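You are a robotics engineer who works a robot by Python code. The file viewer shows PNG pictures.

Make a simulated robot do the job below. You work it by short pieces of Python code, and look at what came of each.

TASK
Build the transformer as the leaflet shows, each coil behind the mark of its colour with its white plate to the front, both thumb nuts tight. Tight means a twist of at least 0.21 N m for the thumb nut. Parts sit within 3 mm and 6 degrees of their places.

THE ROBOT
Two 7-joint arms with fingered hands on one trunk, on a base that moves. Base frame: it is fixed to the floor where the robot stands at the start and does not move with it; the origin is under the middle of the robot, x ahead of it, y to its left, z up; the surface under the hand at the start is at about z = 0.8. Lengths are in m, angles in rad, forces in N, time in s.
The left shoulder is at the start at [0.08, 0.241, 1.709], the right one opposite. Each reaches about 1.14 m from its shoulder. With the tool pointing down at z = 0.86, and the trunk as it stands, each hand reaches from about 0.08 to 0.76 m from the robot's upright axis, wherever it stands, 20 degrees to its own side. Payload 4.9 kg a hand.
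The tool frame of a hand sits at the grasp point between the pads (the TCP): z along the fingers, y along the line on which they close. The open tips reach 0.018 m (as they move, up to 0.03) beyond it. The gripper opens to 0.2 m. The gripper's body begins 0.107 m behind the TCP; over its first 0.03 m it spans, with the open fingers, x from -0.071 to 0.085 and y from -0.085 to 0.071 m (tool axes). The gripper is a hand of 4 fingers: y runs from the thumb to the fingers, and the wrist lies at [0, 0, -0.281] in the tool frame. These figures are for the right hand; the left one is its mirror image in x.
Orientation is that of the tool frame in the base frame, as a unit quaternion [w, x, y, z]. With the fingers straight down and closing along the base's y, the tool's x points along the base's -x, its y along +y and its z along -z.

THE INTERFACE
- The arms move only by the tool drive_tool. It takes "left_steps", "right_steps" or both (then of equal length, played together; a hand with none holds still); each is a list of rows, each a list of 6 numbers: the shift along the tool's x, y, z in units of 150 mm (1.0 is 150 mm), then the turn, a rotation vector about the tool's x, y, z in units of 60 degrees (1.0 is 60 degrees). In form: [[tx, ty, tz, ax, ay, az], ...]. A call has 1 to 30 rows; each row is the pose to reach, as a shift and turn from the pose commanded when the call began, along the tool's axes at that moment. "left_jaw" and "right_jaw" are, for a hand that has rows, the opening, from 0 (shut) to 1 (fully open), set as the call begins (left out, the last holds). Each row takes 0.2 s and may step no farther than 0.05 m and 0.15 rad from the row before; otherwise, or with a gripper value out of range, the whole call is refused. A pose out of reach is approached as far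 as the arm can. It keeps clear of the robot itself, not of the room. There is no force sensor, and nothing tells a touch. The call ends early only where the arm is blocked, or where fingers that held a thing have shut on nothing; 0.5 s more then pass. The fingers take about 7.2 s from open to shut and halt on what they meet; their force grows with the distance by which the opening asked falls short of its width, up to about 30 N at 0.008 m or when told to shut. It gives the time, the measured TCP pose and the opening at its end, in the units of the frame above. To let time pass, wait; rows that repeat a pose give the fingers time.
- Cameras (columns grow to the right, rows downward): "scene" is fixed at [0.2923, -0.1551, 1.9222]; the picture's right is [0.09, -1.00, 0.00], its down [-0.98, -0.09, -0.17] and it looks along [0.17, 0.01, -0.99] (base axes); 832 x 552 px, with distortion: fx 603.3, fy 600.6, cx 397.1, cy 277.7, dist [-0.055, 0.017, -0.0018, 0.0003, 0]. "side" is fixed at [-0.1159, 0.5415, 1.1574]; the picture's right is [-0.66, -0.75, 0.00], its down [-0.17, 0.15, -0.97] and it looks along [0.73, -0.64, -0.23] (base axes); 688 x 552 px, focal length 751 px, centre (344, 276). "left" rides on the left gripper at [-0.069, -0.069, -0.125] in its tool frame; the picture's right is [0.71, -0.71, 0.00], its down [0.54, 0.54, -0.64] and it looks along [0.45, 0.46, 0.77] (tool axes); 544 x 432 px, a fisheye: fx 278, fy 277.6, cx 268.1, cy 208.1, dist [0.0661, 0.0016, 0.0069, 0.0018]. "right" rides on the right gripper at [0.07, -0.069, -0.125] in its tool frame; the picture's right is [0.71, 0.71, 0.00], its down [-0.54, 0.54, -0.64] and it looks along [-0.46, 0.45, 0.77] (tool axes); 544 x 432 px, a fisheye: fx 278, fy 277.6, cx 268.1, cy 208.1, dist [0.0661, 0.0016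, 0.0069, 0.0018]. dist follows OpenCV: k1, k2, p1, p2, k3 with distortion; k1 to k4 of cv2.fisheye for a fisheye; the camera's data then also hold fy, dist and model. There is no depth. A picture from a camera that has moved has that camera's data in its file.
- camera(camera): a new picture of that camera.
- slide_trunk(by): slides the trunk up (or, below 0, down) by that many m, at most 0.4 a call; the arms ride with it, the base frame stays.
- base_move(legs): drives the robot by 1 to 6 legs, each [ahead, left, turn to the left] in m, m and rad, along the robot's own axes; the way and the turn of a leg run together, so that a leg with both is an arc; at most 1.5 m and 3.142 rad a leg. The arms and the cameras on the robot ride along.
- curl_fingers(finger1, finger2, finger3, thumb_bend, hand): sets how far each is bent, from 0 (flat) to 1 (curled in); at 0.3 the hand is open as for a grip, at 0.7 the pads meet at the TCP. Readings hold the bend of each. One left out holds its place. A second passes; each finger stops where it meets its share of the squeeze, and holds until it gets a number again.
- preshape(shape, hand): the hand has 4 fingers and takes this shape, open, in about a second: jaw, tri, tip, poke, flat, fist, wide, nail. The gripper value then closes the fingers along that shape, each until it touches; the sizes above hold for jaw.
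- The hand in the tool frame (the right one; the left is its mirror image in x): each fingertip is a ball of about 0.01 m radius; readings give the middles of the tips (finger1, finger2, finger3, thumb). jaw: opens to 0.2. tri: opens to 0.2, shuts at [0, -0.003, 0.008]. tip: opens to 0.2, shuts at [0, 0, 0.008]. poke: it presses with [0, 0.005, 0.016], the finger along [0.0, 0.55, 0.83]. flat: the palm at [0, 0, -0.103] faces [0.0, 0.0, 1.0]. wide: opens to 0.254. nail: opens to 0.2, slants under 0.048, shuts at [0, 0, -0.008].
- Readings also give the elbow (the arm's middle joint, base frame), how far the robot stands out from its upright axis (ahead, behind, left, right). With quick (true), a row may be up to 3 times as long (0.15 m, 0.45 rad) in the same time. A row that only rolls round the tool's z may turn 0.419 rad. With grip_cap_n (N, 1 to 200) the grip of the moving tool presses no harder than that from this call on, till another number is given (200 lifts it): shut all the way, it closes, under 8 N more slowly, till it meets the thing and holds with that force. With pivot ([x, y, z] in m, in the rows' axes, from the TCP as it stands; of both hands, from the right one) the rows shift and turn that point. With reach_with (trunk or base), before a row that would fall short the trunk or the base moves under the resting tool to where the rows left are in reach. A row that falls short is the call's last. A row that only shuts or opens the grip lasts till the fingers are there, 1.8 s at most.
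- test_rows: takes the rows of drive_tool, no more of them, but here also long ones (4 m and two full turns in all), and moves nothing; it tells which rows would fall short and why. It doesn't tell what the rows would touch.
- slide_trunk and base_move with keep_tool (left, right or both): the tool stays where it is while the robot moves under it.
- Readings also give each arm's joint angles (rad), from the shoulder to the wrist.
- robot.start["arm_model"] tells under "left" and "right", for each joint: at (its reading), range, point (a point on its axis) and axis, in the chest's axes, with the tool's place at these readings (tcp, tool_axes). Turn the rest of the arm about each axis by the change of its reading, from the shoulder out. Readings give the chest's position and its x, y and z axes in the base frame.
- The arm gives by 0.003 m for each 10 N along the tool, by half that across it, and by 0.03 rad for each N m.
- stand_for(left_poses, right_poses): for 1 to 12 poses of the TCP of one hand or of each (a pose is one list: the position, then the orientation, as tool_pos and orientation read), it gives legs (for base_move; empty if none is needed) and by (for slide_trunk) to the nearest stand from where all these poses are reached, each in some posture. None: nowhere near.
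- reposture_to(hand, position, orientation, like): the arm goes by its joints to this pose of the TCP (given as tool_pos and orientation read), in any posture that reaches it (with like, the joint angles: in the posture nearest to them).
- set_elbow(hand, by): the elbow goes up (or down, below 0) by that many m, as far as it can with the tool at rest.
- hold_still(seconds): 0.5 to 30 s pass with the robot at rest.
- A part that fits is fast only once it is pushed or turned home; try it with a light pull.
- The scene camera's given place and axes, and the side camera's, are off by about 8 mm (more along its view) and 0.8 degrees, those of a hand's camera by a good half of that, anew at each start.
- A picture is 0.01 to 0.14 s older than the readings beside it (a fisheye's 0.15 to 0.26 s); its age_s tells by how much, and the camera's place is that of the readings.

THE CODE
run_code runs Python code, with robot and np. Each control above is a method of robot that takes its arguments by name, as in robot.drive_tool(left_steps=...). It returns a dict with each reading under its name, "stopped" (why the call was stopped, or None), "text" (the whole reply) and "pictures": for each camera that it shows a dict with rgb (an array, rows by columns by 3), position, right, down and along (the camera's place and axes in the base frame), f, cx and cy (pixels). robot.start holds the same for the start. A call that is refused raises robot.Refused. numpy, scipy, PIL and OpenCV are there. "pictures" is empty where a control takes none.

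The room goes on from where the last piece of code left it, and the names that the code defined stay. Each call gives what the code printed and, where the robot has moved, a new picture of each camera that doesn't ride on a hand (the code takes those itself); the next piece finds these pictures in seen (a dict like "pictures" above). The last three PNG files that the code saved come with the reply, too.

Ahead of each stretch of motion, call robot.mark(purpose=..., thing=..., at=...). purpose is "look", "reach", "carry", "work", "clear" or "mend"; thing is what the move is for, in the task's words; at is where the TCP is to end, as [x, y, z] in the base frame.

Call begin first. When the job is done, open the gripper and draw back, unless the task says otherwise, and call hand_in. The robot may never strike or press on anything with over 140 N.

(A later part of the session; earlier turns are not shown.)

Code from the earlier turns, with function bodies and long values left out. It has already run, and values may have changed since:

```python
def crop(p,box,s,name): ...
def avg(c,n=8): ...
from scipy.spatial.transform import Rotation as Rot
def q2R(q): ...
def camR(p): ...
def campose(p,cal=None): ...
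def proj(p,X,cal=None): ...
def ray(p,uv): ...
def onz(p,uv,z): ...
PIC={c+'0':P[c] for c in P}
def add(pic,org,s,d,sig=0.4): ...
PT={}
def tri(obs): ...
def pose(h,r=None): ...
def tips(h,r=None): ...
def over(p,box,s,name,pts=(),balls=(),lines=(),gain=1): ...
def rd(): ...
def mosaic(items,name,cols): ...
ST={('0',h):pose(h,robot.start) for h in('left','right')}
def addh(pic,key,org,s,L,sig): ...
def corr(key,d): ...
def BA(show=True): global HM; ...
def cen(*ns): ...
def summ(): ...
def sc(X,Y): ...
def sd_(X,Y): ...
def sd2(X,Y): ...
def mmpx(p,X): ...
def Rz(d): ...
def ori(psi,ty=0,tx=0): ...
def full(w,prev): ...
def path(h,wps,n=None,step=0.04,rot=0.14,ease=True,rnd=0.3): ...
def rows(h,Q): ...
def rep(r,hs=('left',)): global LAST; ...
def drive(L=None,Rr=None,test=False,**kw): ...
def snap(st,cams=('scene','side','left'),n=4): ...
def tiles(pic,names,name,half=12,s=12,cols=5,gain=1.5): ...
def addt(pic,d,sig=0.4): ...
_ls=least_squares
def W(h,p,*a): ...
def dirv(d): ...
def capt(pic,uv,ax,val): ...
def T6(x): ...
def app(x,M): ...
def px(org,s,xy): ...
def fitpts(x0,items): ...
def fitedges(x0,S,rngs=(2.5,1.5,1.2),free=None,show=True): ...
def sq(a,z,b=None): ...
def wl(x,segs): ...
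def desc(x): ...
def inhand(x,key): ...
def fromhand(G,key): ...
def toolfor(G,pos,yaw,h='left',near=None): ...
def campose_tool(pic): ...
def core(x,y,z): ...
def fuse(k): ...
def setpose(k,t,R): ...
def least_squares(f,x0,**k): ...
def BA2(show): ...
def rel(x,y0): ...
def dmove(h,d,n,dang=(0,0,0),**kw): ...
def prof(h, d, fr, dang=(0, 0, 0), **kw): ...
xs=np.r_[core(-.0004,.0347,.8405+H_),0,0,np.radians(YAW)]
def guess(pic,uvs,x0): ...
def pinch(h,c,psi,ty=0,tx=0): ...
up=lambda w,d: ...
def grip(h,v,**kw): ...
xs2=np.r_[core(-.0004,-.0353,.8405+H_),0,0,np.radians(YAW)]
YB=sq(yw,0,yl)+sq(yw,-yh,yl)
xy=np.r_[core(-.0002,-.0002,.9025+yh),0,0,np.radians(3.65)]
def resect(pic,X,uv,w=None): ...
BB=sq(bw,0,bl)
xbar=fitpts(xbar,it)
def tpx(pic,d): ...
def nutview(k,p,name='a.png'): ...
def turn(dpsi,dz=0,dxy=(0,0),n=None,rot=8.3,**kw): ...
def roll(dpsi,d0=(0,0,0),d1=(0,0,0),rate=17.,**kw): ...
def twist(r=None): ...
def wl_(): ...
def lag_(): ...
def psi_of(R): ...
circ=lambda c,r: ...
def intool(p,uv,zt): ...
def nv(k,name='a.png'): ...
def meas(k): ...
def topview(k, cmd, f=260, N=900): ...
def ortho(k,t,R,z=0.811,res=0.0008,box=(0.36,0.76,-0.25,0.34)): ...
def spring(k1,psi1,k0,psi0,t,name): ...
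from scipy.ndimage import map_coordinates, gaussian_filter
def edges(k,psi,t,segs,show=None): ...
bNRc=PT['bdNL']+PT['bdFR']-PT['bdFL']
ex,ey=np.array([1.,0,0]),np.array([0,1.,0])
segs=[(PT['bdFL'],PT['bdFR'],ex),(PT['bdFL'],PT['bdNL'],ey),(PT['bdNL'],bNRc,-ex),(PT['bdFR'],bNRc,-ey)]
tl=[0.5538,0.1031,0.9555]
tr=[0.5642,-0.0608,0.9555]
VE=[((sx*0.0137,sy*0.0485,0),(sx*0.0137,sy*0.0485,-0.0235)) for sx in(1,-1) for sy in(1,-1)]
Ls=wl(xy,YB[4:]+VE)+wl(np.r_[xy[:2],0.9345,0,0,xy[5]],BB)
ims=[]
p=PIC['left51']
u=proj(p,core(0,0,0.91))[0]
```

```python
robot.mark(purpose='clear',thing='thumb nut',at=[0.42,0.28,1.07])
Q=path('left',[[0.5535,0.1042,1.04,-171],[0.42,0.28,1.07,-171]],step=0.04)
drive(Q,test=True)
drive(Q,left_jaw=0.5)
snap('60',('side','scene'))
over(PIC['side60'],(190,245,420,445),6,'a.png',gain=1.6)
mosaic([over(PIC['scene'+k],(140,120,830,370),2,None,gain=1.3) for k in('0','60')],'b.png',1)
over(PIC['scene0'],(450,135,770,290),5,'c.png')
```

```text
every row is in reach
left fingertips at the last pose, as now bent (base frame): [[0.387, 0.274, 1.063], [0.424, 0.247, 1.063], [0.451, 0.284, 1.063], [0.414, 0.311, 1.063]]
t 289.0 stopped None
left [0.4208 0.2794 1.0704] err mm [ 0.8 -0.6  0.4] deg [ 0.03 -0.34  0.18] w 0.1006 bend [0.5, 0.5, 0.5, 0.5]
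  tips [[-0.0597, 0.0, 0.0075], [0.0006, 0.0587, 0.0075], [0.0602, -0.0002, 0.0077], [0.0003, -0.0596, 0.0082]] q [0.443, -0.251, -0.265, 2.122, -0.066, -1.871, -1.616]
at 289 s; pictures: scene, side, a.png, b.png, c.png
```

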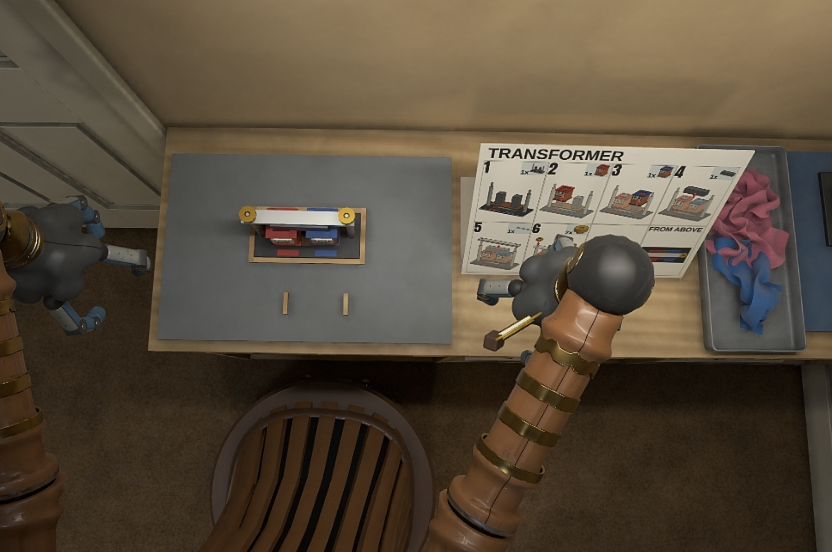

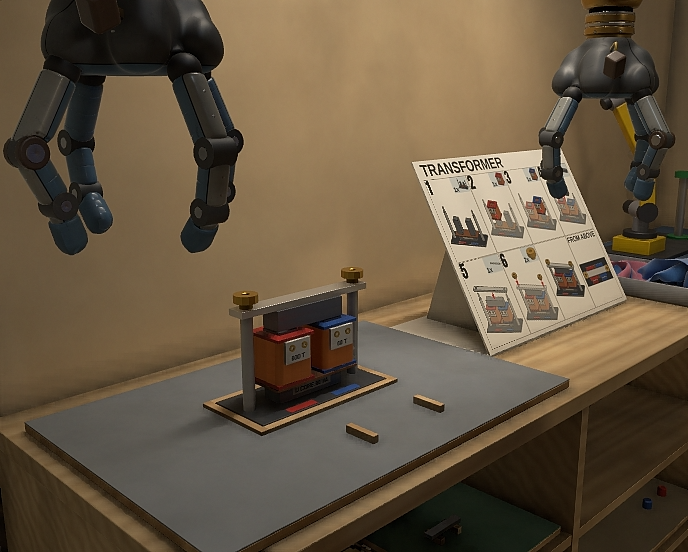

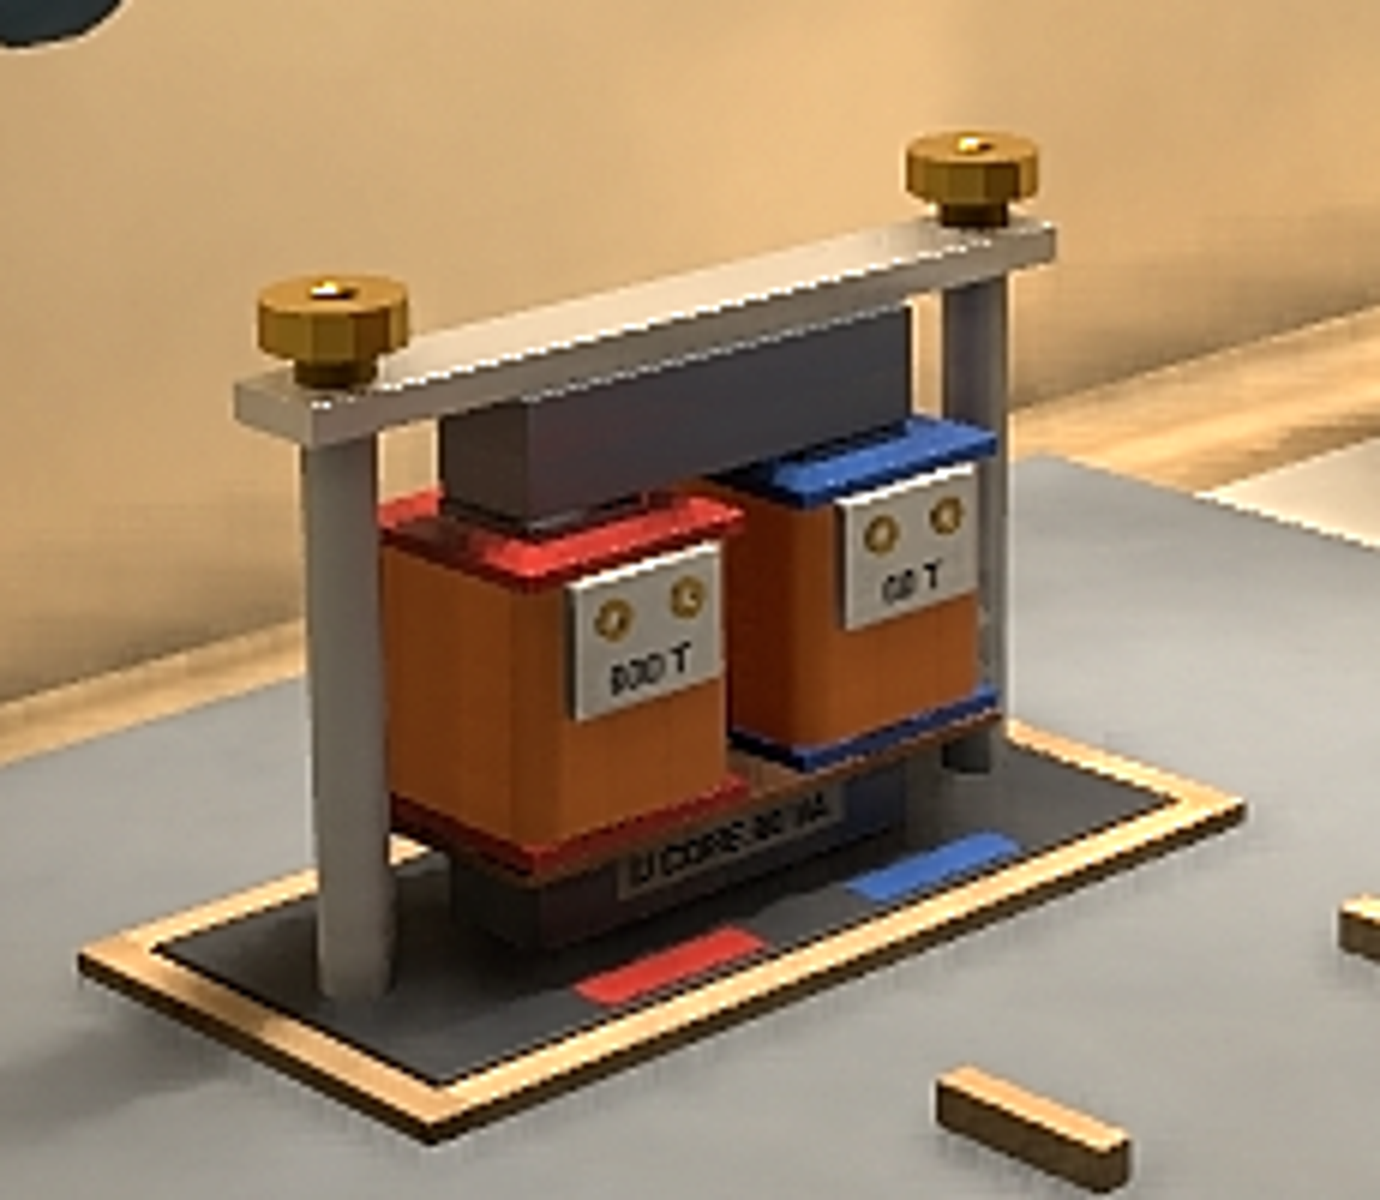

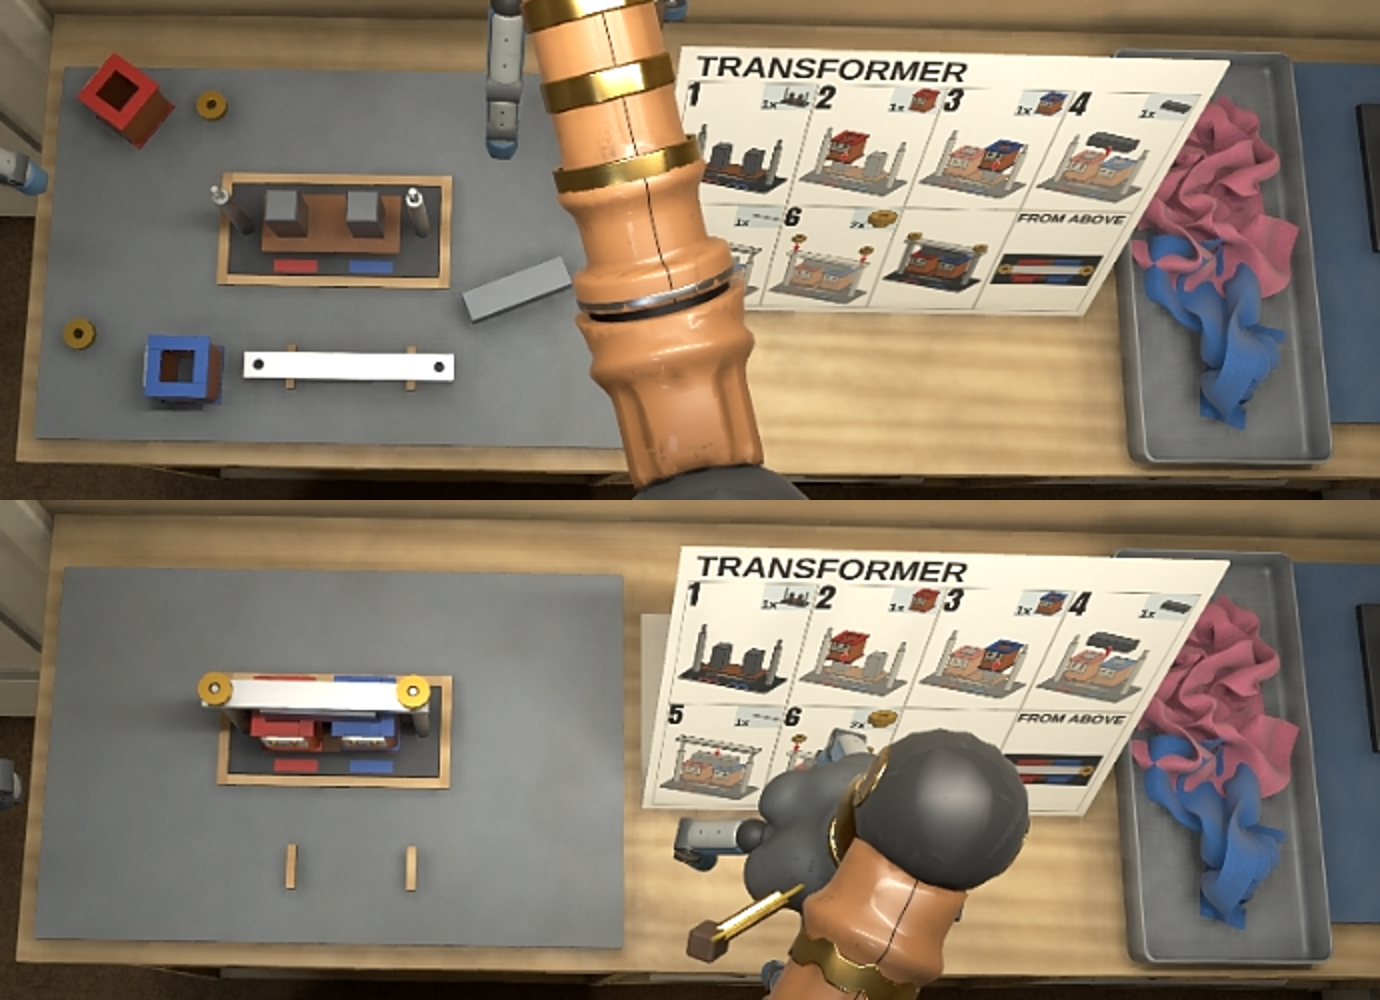

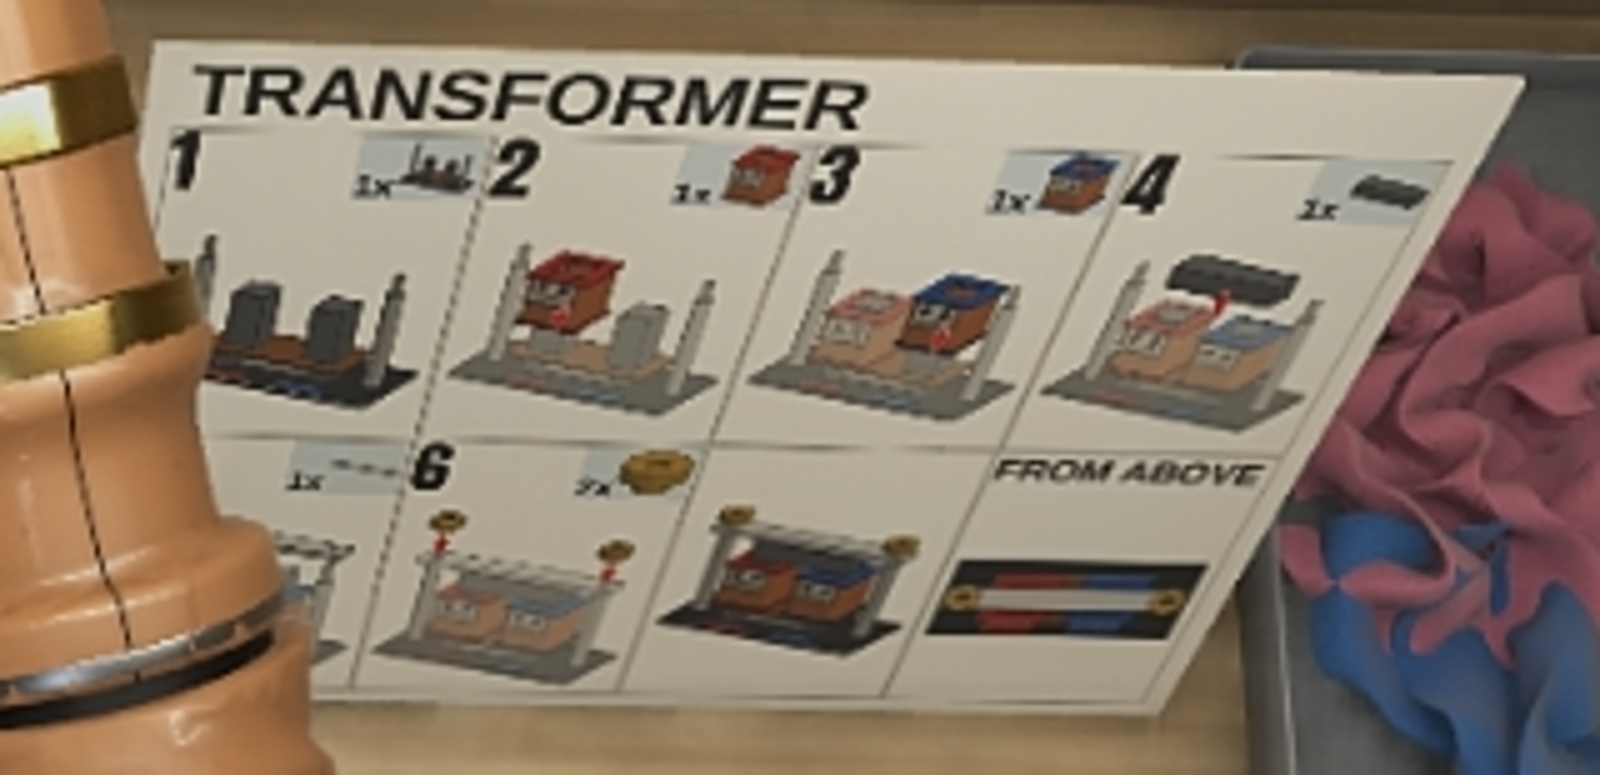

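Request:
hand_in()

```text
Handed in.
```

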